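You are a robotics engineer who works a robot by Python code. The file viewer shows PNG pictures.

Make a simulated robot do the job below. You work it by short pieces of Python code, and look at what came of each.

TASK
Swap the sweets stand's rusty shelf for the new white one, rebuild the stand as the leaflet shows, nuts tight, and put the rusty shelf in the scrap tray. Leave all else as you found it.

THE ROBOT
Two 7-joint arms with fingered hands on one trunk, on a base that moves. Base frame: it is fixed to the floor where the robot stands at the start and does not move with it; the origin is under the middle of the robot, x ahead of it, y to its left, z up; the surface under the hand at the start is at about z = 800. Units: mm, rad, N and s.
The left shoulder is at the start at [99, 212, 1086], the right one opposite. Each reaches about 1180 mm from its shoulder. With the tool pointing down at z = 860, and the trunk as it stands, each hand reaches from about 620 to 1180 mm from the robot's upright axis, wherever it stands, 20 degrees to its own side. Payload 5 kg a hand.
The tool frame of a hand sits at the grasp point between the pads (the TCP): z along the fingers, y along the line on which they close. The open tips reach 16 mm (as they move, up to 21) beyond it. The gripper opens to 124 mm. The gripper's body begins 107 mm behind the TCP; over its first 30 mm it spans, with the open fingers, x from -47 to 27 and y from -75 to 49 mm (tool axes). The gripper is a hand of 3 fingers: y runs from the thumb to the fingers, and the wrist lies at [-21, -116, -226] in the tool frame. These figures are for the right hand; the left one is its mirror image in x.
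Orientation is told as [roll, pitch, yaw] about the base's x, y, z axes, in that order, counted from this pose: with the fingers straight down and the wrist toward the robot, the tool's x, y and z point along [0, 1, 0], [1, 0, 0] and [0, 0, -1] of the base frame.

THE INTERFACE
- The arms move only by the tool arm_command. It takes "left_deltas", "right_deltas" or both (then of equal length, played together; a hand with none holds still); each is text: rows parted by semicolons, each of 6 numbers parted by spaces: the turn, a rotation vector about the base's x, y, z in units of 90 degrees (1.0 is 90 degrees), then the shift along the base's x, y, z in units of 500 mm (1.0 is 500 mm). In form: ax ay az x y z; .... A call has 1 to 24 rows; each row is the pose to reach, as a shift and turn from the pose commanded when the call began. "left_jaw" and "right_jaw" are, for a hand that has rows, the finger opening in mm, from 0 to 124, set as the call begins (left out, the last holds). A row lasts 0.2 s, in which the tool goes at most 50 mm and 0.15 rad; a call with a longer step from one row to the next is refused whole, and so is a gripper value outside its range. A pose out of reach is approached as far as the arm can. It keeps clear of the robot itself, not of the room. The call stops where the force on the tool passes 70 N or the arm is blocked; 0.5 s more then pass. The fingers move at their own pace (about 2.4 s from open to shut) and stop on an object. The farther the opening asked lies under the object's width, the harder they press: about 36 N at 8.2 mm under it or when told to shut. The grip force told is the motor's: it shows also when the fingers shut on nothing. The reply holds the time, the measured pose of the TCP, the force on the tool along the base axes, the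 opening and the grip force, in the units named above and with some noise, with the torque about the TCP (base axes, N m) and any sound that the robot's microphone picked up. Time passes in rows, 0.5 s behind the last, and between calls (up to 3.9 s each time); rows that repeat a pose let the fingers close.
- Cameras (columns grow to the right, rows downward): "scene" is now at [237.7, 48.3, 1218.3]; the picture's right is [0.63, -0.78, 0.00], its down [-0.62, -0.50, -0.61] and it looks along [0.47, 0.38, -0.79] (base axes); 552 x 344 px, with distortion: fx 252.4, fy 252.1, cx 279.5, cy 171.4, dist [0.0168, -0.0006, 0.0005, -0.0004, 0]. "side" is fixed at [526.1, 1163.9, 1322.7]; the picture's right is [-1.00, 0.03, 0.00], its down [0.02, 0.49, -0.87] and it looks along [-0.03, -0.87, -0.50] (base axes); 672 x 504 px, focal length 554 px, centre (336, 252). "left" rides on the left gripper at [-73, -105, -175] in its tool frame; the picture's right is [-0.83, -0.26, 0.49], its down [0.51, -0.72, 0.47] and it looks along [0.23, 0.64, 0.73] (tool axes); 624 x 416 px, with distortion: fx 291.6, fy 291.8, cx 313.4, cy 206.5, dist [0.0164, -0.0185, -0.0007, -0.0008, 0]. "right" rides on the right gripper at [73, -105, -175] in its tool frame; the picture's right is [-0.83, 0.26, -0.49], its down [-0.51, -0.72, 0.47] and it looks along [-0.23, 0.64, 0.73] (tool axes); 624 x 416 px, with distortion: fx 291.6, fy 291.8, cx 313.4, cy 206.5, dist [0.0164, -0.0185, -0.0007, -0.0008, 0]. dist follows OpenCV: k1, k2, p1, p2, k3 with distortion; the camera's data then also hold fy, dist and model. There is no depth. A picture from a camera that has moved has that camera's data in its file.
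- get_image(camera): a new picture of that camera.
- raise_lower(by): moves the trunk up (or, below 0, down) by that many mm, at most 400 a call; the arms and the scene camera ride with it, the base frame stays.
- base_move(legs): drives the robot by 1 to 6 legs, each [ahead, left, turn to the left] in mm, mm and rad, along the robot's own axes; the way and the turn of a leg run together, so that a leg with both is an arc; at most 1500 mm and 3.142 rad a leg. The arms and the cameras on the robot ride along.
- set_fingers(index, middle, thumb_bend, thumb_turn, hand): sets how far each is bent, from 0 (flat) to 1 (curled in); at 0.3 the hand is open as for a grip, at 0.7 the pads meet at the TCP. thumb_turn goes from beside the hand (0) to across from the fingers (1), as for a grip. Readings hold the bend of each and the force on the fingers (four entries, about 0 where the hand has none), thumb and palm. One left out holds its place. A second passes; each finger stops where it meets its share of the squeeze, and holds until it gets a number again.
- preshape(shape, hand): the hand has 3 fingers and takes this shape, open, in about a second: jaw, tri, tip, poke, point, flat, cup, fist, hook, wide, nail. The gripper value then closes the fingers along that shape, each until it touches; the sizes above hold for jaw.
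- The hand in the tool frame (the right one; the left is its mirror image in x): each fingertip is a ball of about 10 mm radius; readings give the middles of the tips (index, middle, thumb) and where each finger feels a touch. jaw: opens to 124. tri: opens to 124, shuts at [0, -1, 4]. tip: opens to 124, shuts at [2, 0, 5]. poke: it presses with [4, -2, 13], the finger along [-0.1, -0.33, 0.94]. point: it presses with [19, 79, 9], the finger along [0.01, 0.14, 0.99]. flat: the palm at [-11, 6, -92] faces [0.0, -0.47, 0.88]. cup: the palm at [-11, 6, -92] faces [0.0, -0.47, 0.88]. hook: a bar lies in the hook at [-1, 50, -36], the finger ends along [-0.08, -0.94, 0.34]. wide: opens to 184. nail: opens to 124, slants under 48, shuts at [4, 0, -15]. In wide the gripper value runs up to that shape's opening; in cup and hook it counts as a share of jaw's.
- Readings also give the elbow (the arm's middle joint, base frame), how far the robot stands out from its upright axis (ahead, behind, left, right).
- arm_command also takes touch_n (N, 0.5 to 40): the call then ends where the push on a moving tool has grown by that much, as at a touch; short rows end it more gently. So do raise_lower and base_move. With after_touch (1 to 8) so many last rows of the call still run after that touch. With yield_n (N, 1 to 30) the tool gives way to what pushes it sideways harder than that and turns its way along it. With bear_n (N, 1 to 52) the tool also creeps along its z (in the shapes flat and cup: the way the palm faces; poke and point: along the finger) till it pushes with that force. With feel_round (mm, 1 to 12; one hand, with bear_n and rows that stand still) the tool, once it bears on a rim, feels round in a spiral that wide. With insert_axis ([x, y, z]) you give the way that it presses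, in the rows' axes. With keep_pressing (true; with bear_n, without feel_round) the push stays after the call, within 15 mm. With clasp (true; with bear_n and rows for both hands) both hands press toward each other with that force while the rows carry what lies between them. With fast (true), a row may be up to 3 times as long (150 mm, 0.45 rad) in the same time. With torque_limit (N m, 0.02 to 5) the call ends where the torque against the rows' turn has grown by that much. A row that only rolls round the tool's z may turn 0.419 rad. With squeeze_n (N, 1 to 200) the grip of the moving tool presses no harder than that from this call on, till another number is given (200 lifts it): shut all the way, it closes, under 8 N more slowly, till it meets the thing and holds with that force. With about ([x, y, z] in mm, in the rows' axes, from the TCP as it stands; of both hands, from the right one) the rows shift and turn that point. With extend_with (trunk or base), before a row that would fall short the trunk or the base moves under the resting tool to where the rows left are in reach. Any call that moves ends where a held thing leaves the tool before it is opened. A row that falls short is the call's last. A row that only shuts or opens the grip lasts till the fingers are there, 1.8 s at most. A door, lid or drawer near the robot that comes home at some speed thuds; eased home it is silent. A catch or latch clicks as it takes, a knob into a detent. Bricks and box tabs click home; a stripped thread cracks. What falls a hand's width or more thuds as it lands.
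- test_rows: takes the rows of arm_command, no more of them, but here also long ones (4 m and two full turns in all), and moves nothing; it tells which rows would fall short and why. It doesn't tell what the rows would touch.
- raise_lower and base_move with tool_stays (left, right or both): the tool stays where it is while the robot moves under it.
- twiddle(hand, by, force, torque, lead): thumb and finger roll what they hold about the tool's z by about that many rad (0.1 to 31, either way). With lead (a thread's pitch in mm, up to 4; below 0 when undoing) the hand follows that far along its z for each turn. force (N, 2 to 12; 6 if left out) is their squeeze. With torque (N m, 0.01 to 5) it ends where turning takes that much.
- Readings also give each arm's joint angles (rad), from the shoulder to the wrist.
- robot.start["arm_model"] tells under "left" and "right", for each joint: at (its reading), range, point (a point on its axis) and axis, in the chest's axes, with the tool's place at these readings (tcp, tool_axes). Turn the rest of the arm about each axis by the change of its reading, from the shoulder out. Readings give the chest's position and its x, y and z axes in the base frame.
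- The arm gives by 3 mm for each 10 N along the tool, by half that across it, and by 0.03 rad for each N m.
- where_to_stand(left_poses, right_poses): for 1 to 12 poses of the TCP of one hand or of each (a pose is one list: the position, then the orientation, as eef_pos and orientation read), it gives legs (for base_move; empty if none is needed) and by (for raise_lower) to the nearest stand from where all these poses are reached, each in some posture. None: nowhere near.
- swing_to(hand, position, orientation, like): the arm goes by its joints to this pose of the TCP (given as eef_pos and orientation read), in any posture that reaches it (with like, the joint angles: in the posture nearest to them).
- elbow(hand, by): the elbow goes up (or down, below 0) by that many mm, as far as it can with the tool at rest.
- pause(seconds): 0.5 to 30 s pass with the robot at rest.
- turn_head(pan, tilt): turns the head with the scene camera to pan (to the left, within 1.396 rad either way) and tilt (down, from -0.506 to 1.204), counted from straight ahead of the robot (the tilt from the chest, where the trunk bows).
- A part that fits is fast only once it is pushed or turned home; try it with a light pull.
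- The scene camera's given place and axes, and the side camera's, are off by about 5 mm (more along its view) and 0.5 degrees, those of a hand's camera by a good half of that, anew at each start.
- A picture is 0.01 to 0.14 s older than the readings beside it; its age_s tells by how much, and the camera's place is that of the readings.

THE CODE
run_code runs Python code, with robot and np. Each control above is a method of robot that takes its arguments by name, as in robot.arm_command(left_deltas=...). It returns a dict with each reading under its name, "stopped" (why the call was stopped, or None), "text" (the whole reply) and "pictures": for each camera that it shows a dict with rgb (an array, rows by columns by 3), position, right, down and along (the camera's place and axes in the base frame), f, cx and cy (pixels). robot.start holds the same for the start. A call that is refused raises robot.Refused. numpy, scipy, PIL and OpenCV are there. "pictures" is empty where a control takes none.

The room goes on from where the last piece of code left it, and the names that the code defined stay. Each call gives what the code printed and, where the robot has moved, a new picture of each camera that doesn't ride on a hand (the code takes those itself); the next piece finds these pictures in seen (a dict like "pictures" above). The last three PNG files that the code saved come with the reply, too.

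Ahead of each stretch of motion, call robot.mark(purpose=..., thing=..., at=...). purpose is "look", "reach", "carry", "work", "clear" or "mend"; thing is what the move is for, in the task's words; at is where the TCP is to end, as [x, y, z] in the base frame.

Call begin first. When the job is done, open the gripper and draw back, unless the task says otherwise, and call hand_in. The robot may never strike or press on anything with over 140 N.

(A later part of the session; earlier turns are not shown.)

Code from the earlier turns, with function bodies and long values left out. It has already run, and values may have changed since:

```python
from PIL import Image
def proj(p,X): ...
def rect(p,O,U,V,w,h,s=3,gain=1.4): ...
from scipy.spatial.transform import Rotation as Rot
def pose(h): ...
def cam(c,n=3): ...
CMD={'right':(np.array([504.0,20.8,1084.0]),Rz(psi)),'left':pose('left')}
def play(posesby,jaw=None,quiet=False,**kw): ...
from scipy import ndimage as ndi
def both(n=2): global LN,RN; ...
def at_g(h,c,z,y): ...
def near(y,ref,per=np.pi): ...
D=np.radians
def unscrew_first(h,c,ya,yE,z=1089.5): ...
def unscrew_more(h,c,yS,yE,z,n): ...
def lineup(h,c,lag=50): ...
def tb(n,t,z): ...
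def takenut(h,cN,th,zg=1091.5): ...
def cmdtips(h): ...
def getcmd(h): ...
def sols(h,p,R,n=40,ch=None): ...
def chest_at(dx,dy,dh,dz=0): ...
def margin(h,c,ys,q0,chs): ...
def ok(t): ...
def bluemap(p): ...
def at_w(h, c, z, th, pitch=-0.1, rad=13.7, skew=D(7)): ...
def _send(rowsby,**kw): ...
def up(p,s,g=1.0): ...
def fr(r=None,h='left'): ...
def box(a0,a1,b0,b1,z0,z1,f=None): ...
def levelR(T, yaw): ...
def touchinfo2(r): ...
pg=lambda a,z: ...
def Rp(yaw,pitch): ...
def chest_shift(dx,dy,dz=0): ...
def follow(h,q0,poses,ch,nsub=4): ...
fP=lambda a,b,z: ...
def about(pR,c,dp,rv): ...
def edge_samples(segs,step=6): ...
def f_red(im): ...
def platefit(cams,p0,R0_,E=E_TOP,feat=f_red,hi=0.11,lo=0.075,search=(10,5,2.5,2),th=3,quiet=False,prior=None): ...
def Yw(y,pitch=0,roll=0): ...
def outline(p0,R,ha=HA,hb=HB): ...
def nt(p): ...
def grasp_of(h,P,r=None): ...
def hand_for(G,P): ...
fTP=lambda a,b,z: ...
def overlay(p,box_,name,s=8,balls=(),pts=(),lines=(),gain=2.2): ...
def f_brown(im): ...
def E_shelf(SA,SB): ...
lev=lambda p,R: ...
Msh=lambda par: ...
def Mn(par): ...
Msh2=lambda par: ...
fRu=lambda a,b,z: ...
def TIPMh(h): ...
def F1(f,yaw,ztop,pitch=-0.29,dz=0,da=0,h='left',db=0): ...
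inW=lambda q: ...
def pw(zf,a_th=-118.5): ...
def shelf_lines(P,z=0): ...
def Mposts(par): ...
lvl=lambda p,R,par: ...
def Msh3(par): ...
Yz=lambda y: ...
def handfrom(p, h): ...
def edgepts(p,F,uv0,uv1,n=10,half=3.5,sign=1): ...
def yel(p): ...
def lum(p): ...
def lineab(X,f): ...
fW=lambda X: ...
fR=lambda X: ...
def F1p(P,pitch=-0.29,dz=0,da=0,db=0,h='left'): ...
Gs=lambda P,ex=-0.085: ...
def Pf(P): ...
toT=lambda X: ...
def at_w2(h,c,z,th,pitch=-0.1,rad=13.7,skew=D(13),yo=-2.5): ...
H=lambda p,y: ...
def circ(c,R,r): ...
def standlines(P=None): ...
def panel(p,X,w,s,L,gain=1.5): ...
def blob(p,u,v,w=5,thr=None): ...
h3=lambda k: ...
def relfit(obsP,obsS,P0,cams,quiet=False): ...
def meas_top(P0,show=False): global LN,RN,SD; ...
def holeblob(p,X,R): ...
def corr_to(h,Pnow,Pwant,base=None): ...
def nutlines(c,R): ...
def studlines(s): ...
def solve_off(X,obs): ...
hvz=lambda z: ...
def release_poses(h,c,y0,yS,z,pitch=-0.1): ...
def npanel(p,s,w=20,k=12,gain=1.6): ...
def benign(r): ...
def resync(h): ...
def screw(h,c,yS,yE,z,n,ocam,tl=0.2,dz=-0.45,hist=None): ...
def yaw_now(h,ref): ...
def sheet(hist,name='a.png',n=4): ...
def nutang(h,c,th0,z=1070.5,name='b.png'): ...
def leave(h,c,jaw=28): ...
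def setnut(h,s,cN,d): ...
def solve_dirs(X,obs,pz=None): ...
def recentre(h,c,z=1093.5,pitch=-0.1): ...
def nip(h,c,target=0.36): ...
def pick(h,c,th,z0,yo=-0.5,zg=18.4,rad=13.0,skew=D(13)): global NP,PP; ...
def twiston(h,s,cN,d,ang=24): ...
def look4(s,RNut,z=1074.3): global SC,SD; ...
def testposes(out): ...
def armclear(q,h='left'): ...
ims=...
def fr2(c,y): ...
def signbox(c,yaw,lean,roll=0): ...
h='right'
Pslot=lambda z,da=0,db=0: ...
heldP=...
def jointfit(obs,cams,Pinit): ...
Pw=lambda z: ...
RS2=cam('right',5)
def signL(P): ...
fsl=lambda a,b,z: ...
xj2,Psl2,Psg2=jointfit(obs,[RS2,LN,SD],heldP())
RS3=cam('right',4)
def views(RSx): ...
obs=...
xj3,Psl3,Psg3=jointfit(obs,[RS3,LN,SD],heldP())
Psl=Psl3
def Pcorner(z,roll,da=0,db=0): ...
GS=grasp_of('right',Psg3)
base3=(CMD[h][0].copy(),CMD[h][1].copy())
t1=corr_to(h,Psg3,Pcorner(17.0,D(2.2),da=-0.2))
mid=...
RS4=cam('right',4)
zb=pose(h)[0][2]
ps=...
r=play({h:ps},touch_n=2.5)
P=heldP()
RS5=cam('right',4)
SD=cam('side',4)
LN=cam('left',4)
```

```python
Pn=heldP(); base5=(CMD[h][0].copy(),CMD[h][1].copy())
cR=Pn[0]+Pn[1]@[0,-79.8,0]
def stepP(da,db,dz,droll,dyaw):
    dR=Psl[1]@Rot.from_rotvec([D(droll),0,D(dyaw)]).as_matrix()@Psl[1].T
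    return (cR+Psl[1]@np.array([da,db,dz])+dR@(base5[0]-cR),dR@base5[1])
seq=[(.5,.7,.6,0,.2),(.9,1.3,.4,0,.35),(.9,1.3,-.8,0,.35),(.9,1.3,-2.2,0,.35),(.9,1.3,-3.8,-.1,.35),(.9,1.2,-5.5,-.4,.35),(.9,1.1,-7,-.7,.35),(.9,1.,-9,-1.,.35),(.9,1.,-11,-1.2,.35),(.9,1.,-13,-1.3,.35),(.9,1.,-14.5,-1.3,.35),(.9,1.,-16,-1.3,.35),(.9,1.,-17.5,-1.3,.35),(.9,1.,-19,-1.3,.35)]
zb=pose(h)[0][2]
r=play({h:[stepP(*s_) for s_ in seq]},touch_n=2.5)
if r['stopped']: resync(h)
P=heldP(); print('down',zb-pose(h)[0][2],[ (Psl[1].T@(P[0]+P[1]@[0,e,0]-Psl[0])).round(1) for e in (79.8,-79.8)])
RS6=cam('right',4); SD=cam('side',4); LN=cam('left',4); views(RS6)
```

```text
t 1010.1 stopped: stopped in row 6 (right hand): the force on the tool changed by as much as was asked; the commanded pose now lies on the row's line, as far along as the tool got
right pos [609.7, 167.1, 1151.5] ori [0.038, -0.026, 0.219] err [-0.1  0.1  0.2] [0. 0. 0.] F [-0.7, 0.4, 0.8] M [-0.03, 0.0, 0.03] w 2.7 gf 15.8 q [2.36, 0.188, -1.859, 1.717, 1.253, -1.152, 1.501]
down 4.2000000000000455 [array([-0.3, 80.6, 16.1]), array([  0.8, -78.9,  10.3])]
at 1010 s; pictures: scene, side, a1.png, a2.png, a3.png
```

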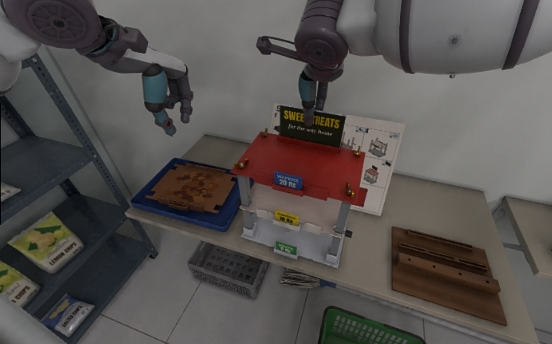

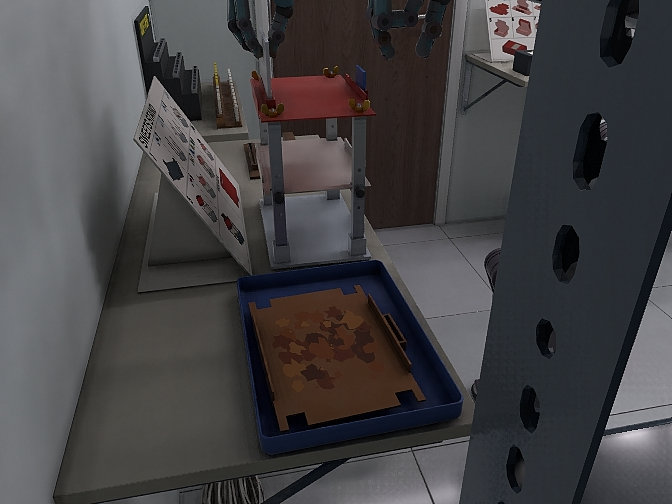

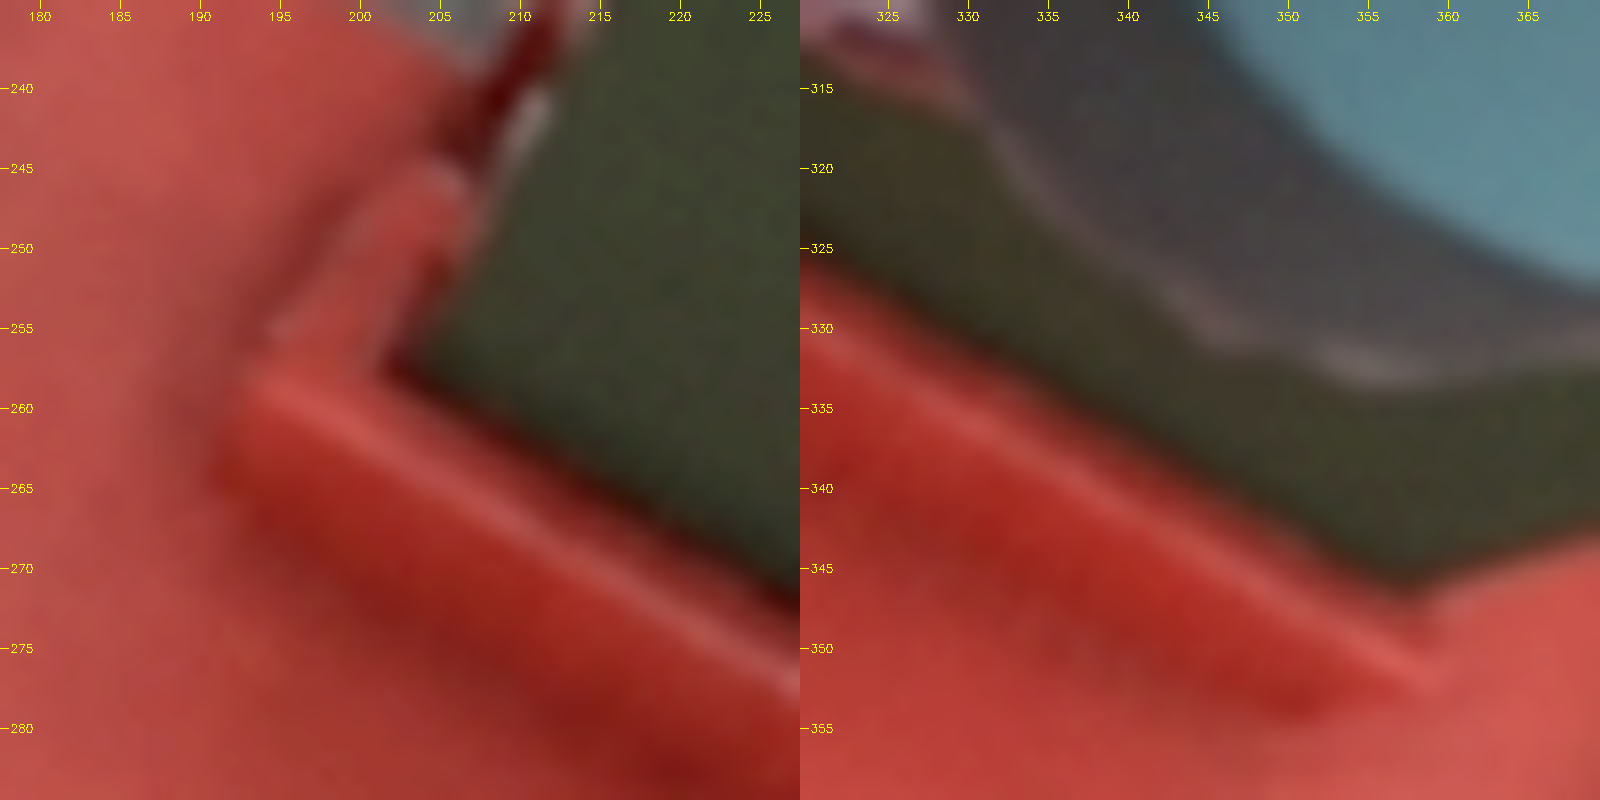

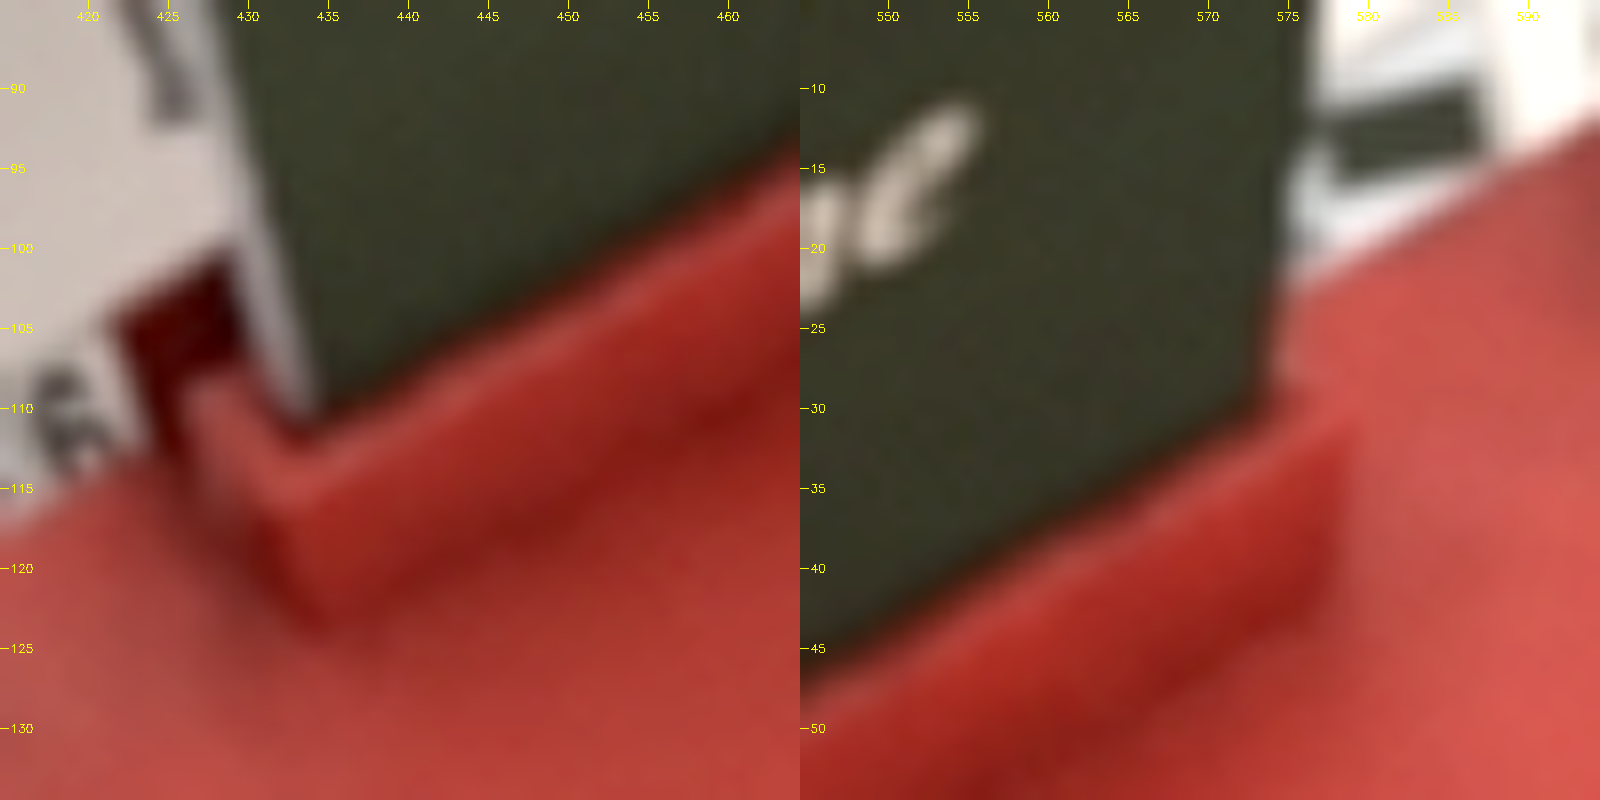

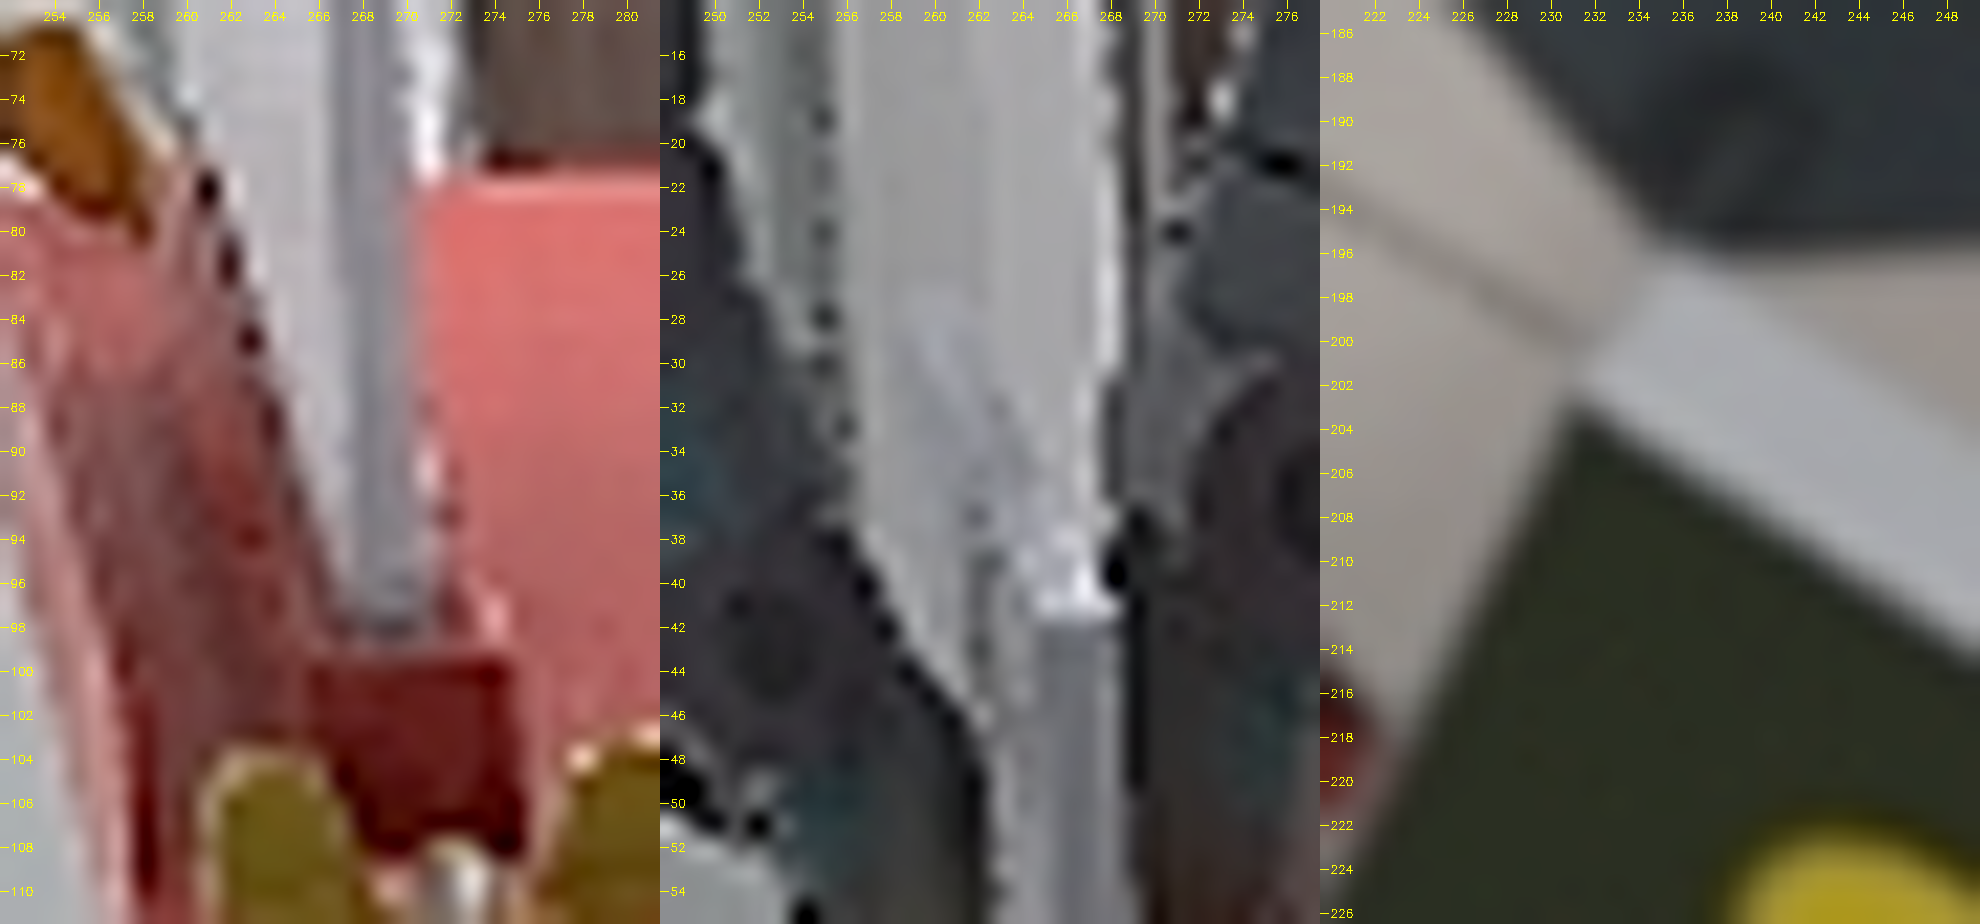

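```python
import matplotlib; matplotlib.use('Agg'); import matplotlib.pyplot as plt
def rect(p,a0=-14,a1=12,b0=-92,b1=92,z=15.0,s=8):
    aa=np.arange(a1,a0,-1/s); bb=np.arange(b1,b0,-1/s); A,B=np.meshgrid(aa,bb,indexing='ij')
    X=Psl[0]+np.c_[A.ravel(),B.ravel(),np.full(A.size,z)]@Psl[1].T; uv=proj(p,X)
    im=np.stack([ndi.map_coordinates(p['rgb'][...,k].astype(float),[uv[:,1],uv[:,0]],order=3).reshape(A.shape) for k in range(3)],2)
    return im,aa,bb
ims=[]; fig,ax=plt.subplots(4,4,figsize=(18,12))
for i,p in enumerate((RS2,RS4,RS5,RS6)):
    im,aa,bb=rect(p); ims.append(np.clip(255*(np.clip(im,0,255)/255*2)**.8,0,255).astype(np.uint8))
    for j,b in enumerate((70,30,-25,-70)):
        m=abs(bb-b)<7; pr_=im[:,m].mean(1)
        for k,c_ in enumerate('rg'): ax[i,j].plot(aa,pr_[:,k],c_)
        ax[i,j].set_title(f'pic{i} b={b}'); ax[i,j].grid(); ax[i,j].set_xlim(-11,3); ax[i,j].set_xticks(range(-11,4))
plt.tight_layout(); plt.savefig('a2.png',dpi=90); Image.fromarray(np.vstack(ims)).save('a1.png')
```

```text
Traceback (most recent call last):
  File "code269", line 1, in <module>
    import matplotlib; matplotlib.use('Agg'); import matplotlib.pyplot as plt
    ^^^^^^^^^^^^^^^^^
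ModuleNotFoundError: No module named 'matplotlib'
at 1010 s; pictures: none, as the robot has not moved
```

```python
def rect(p,a0=-14,a1=12,b0=-92,b1=92,z=15.0,s=10):
    aa=np.arange(a1,a0,-1/s); bb=np.arange(b1,b0,-1/s); A,B=np.meshgrid(aa,bb,indexing='ij')
    X=Psl[0]+np.c_[A.ravel(),B.ravel(),np.full(A.size,z)]@Psl[1].T; uv=proj(p,X)
    im=np.stack([ndi.map_coordinates(p['rgb'][...,k].astype(float),[uv[:,1],uv[:,0]],order=3).reshape(A.shape) for k in range(3)],2)
    return im,aa,bb
def gaps(p,bs=(72,50,25,0,-25,-50,-72)):
    im,aa,bb=rect(p); out=[]
    for b in bs:
        pr_=im[:,abs(bb-b)<6].mean(1); R_,G_=pr_[:,0],pr_[:,1]
        m=(aa<3)&(aa>-8.5); gR=np.gradient(R_); k=np.where(m,gR,-9).argmax()
        ref=G_[max(k-55,0):max(k-40,1)].mean(); rim=G_[k+14:k+20].mean()
        seg=G_[k-45:k+16]; base=np.r_[np.full(45,ref),np.full(16,rim)]
        out.append((b,round(aa[k],1),round(float(np.clip((base-seg)/base,-1,1).sum()/10),2)))
    return out
ims=[]
for p in (RS2,RS3,RS4,RS5,RS6):
    im,aa,bb=rect(p); ims.append(np.clip(255*(np.clip(im,0,255)/255*2)**.8,0,255).astype(np.uint8)); print(gaps(p))
Image.fromarray(np.vstack(ims)).save('a1.png')
print(Psl[1].T@(RS6['position']-Psl[0]),Psl[1].T@(LN['position']-Psl[0]))
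```

```text
[(72, np.float64(-3.4), 2.32), (50, np.float64(-3.5), 2.36), (25, np.float64(-3.5), 2.33), (0, np.float64(-3.5), 2.11), (-25, np.float64(-3.5), 1.86), (-50, np.float64(-3.6), 1.89), (-72, np.float64(-3.6), 1.75)]
[(72, np.float64(-3.7), 2.55), (50, np.float64(-6.0), -1.69), (25, np.float64(-6.0), -1.24), (0, np.float64(-4.0), 2.69), (-25, np.float64(-4.1), 2.15), (-50, np.float64(-4.1), 2.0), (-72, np.float64(-4.1), 1.53)]
[(72, np.float64(-4.7), 2.96), (50, np.float64(-4.8), 3.08), (25, np.float64(-7.1), -1.33), (0, np.float64(-5.0), 2.81), (-25, np.float64(-7.0), 0.35), (-50, np.float64(-5.1), 2.5), (-72, np.float64(-5.0), 2.45)]
[(72, np.float64(-4.9), 2.31), (50, np.float64(-7.3), 1.3), (25, np.float64(-7.4), 1.42), (0, np.float64(-7.4), 1.29), (-25, np.float64(-7.4), 0.97), (-50, np.float64(-5.4), 1.51), (-72, np.float64(-5.4), 1.17)]
[(72, np.float64(-3.8), 1.96), (50, np.float64(-4.0), 2.0), (25, np.float64(-6.1), 0.9), (0, np.float64(-6.2), 0.58), (-25, np.float64(-6.2), 0.81), (-50, np.float64(-3.9), 1.11), (-72, np.float64(-3.9), 0.82)]
[-109.64192945   64.65938503  254.98362592] [-280.35036697  161.11404642  295.23839805]
at 1010 s; pictures: a1.png
```

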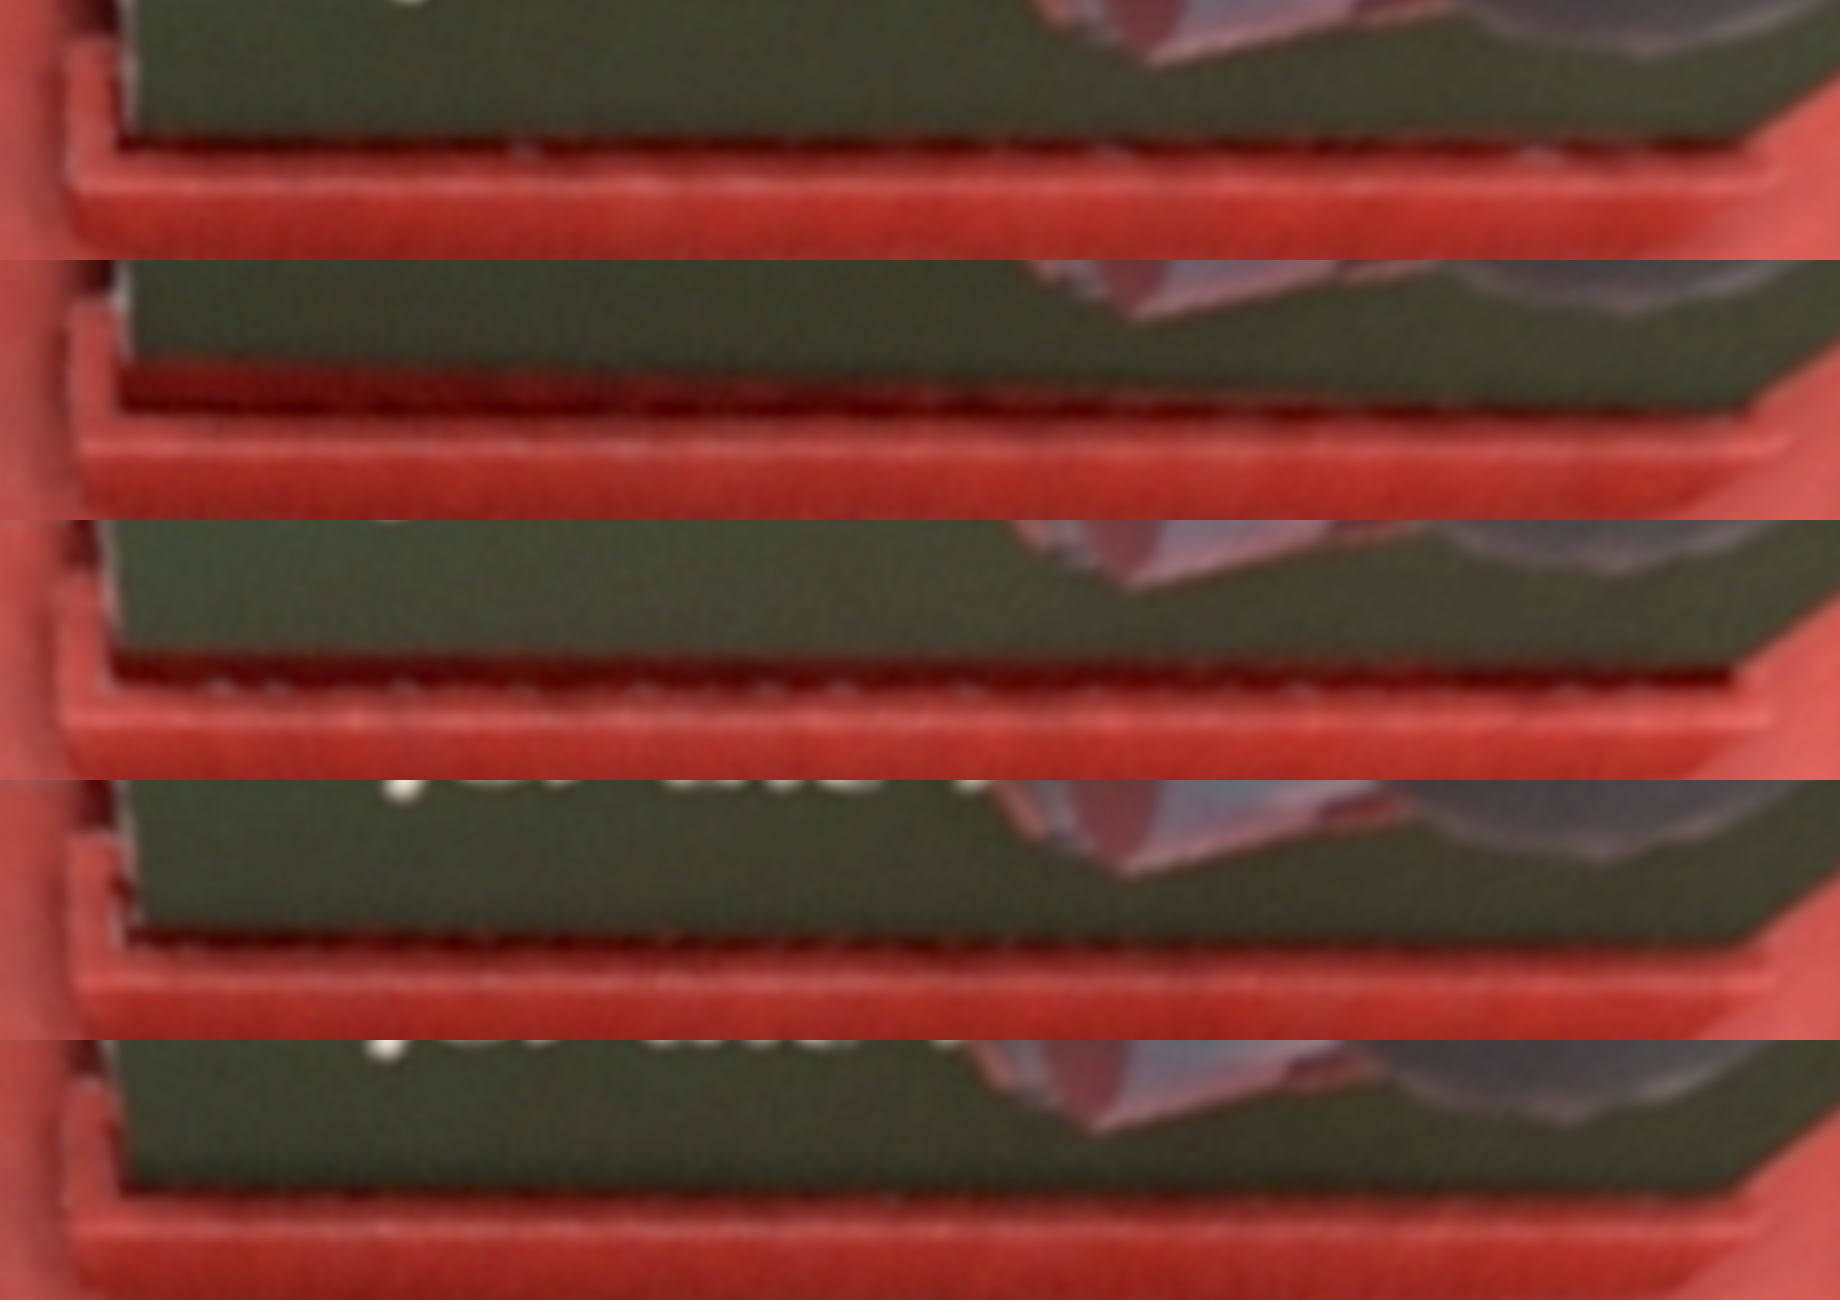

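```python
Pn=heldP(); base5=(CMD[h][0].copy(),CMD[h][1].copy())
cR=Psl[0]+Psl[1]@np.array([0,-80,13.5])
seq=[(0,0,.2,.7,.1),(-.1,0,.2,1.0,.7),(-.1,0,.2,1.0,.7)]
r=play({h:[stepP(*s_) for s_ in seq]})
RS7=cam('right',4); SD=cam('side',6); LN=cam('left',4); views(RS7); print(gaps(RS7))
ims=[]
for p in (RS6,RS7):
    im,aa,bb=rect(p); ims.append(np.clip(255*(np.clip(im,0,255)/255*2)**.8,0,255).astype(np.uint8))
Image.fromarray(np.vstack(ims)).save('a1.png')
```

```text
t 1010.8 stopped: None
right pos [608.4, 165.4, 1154.7] ori [0.053, -0.029, 0.229] err [0.3 0.3 1.7] [-0.002 -0.002 -0.002] F [-0.6, 2.7, 2.9] M [0.02, 0.02, 0.04] w 2.7 gf 15.6 q [2.354, 0.204, -1.852, 1.73, 1.246, -1.134, 1.497]
[(72, np.float64(-5.0), 2.74), (50, np.float64(-7.3), 0.83), (25, np.float64(-7.3), 0.59), (0, np.float64(-7.3), 0.95), (-25, np.float64(-5.3), 1.75), (-50, np.float64(-5.4), 1.48), (-72, np.float64(-5.1), 1.05)]
at 1011 s; pictures: scene, side, a2.png, a3.png, a1.png
```

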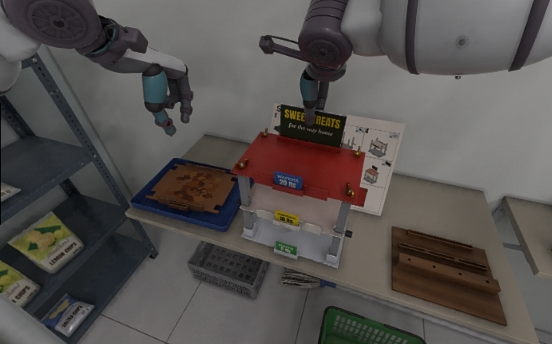

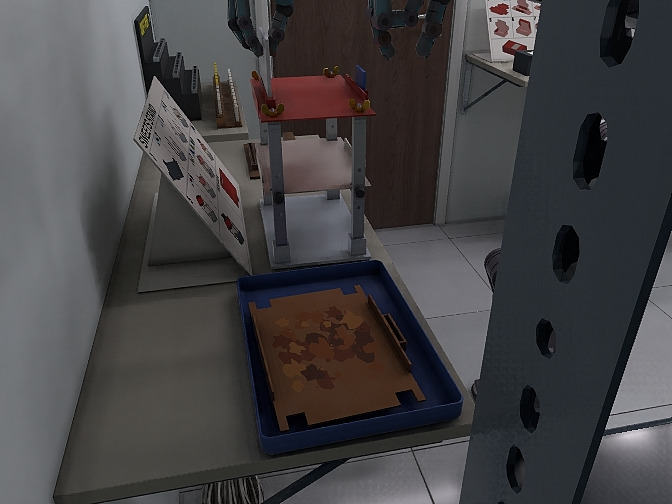

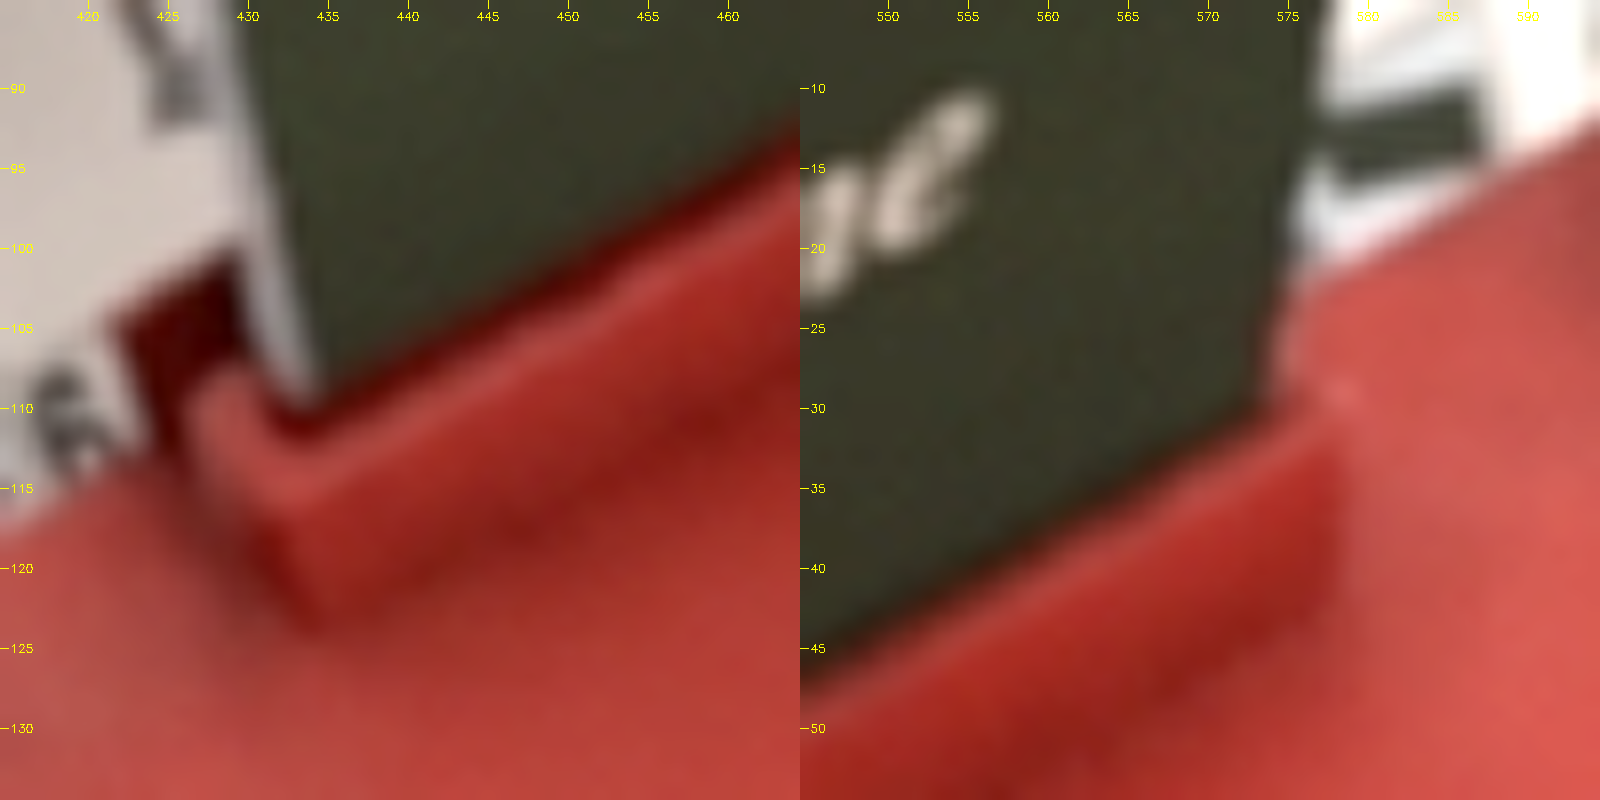

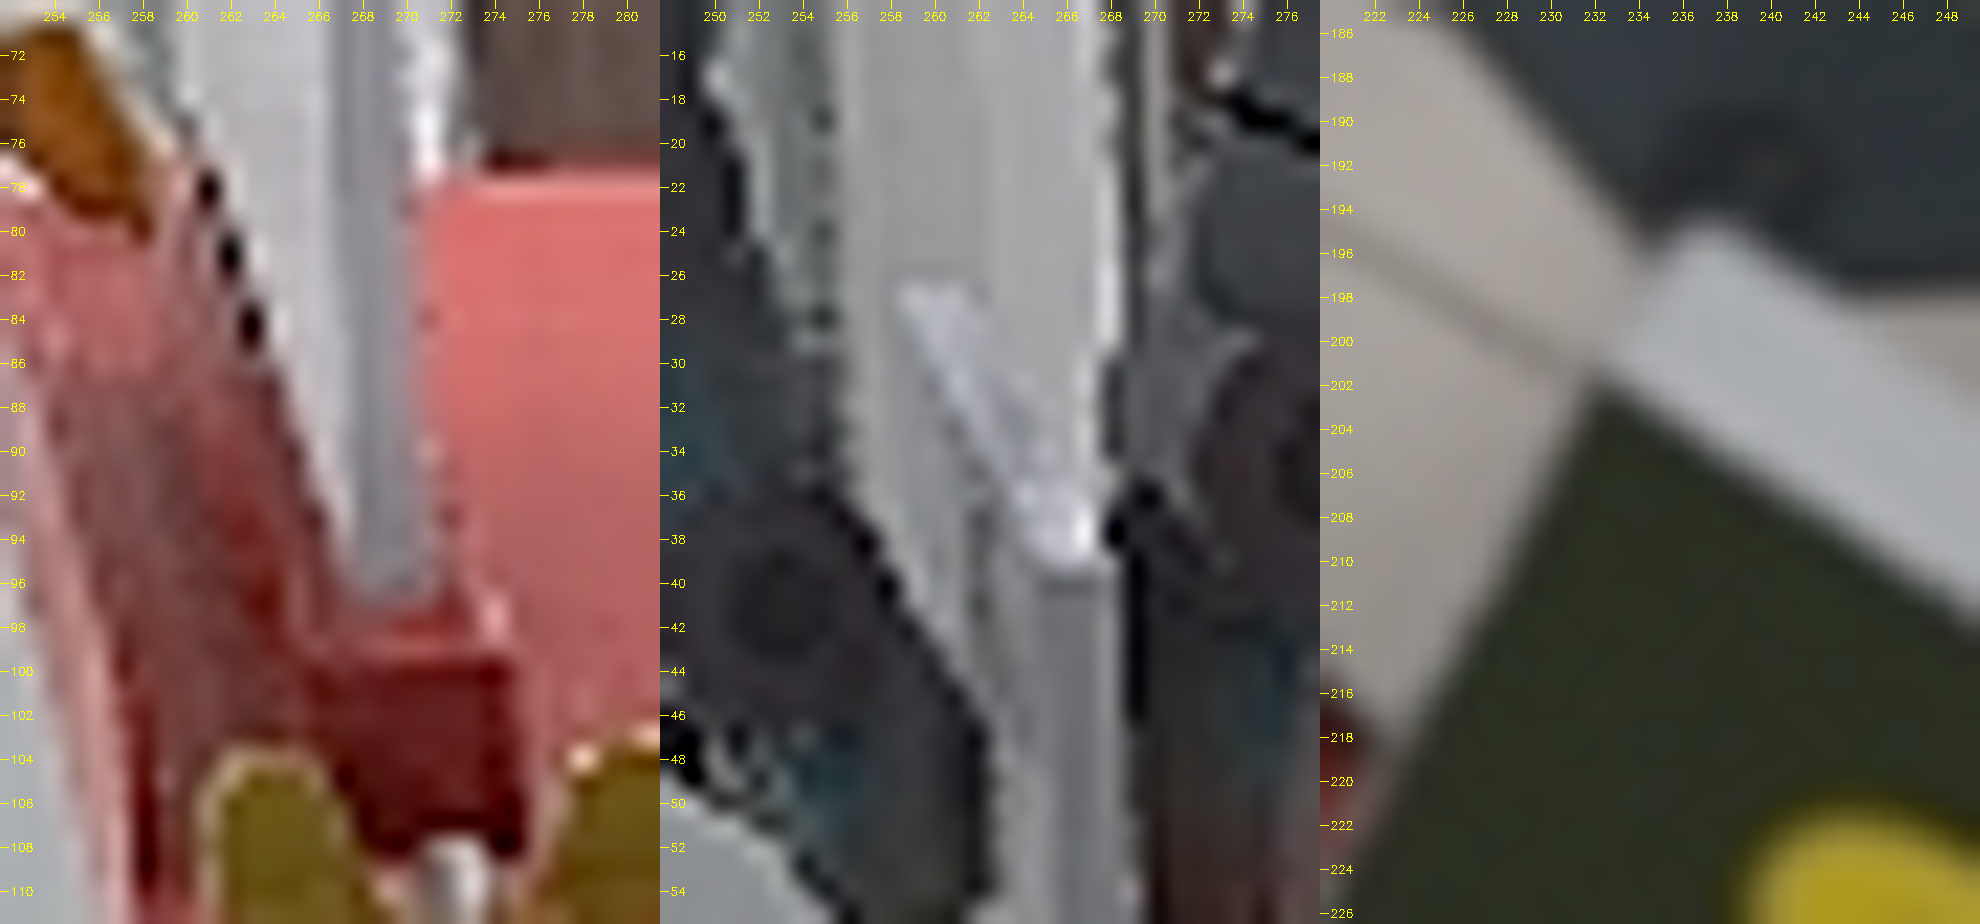

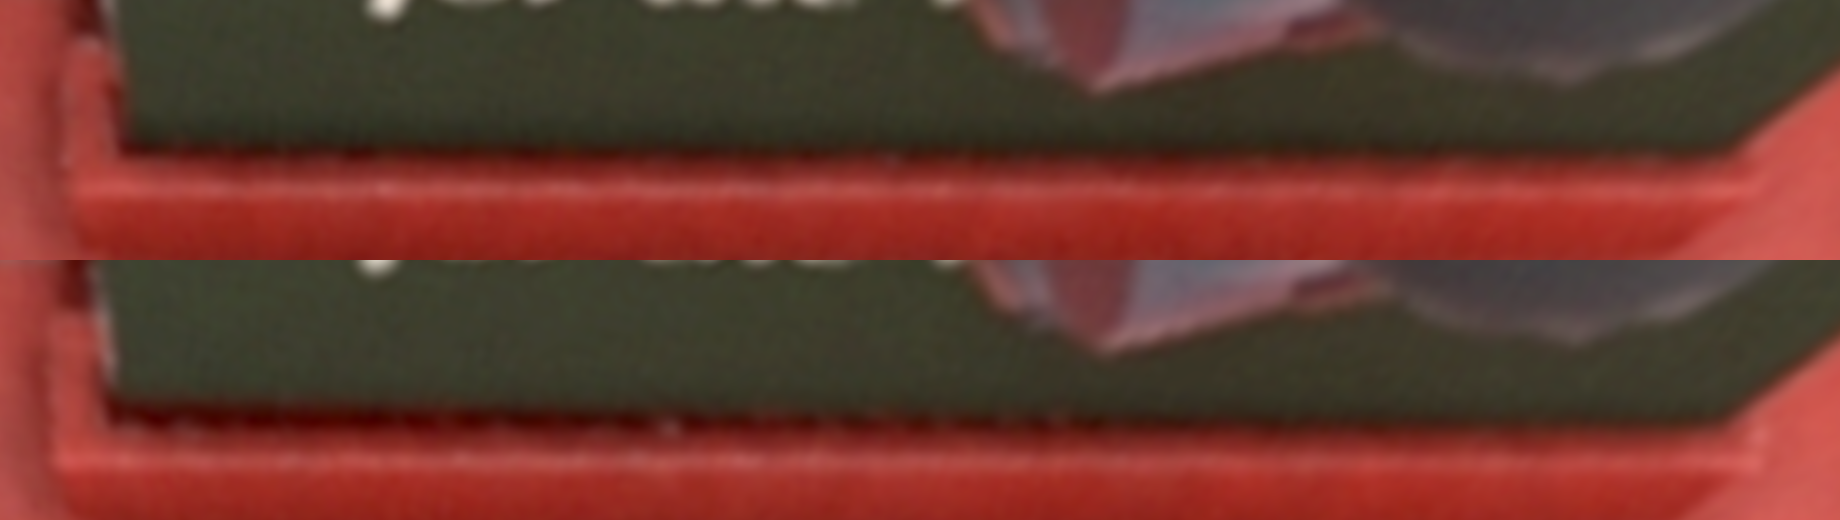

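```python
base5=(CMD[h][0].copy(),CMD[h][1].copy())
cR=Psl[0]+Psl[1]@np.array([0,-80,13.5])
seq=[(0,0.6,2.5,.6,.1),(0.1,3,2.8,1.7,.35),(0.1,3,2.8,1.7,.35)]
r=play({h:[stepP(*s_) for s_ in seq]})
RS8=cam('right',4); SD=cam('side',6); LN=cam('left',4); LN8=LN; SD8=SD; views(RS8); print(gaps(RS8))
ims=[]
for p in (RS7,RS8):
    im,aa,bb=rect(p); ims.append(np.clip(255*(np.clip(im,0,255)/255*2)**.8,0,255).astype(np.uint8))
im,aa,bb=rect(LN); ims.append(np.clip(255*(np.clip(im,0,255)/255*2)**.8,0,255).astype(np.uint8))
Image.fromarray(np.vstack(ims)).save('a1.png')
```

```text
t 1011.7 stopped: None
right pos [608.1, 167.8, 1159.2] ori [0.076, -0.031, 0.24] err [0.5 1.9 1.1] [-0.008 -0.004  0.004] F [-0.2, 0.3, -0.8] M [0.0, 0.0, -0.01] w 1.8 gf 16.2 q [2.351, 0.216, -1.841, 1.735, 1.244, -1.121, 1.494]
[(72, np.float64(-4.3), 3.3), (50, np.float64(-4.5), 3.27), (25, np.float64(-6.6), -1.23), (0, np.float64(-4.5), 3.2), (-25, np.float64(-6.6), -0.39), (-50, np.float64(-4.8), 2.7), (-72, np.float64(-4.6), 2.66)]
at 1012 s; pictures: scene, side, a2.png, a3.png, a1.png
```

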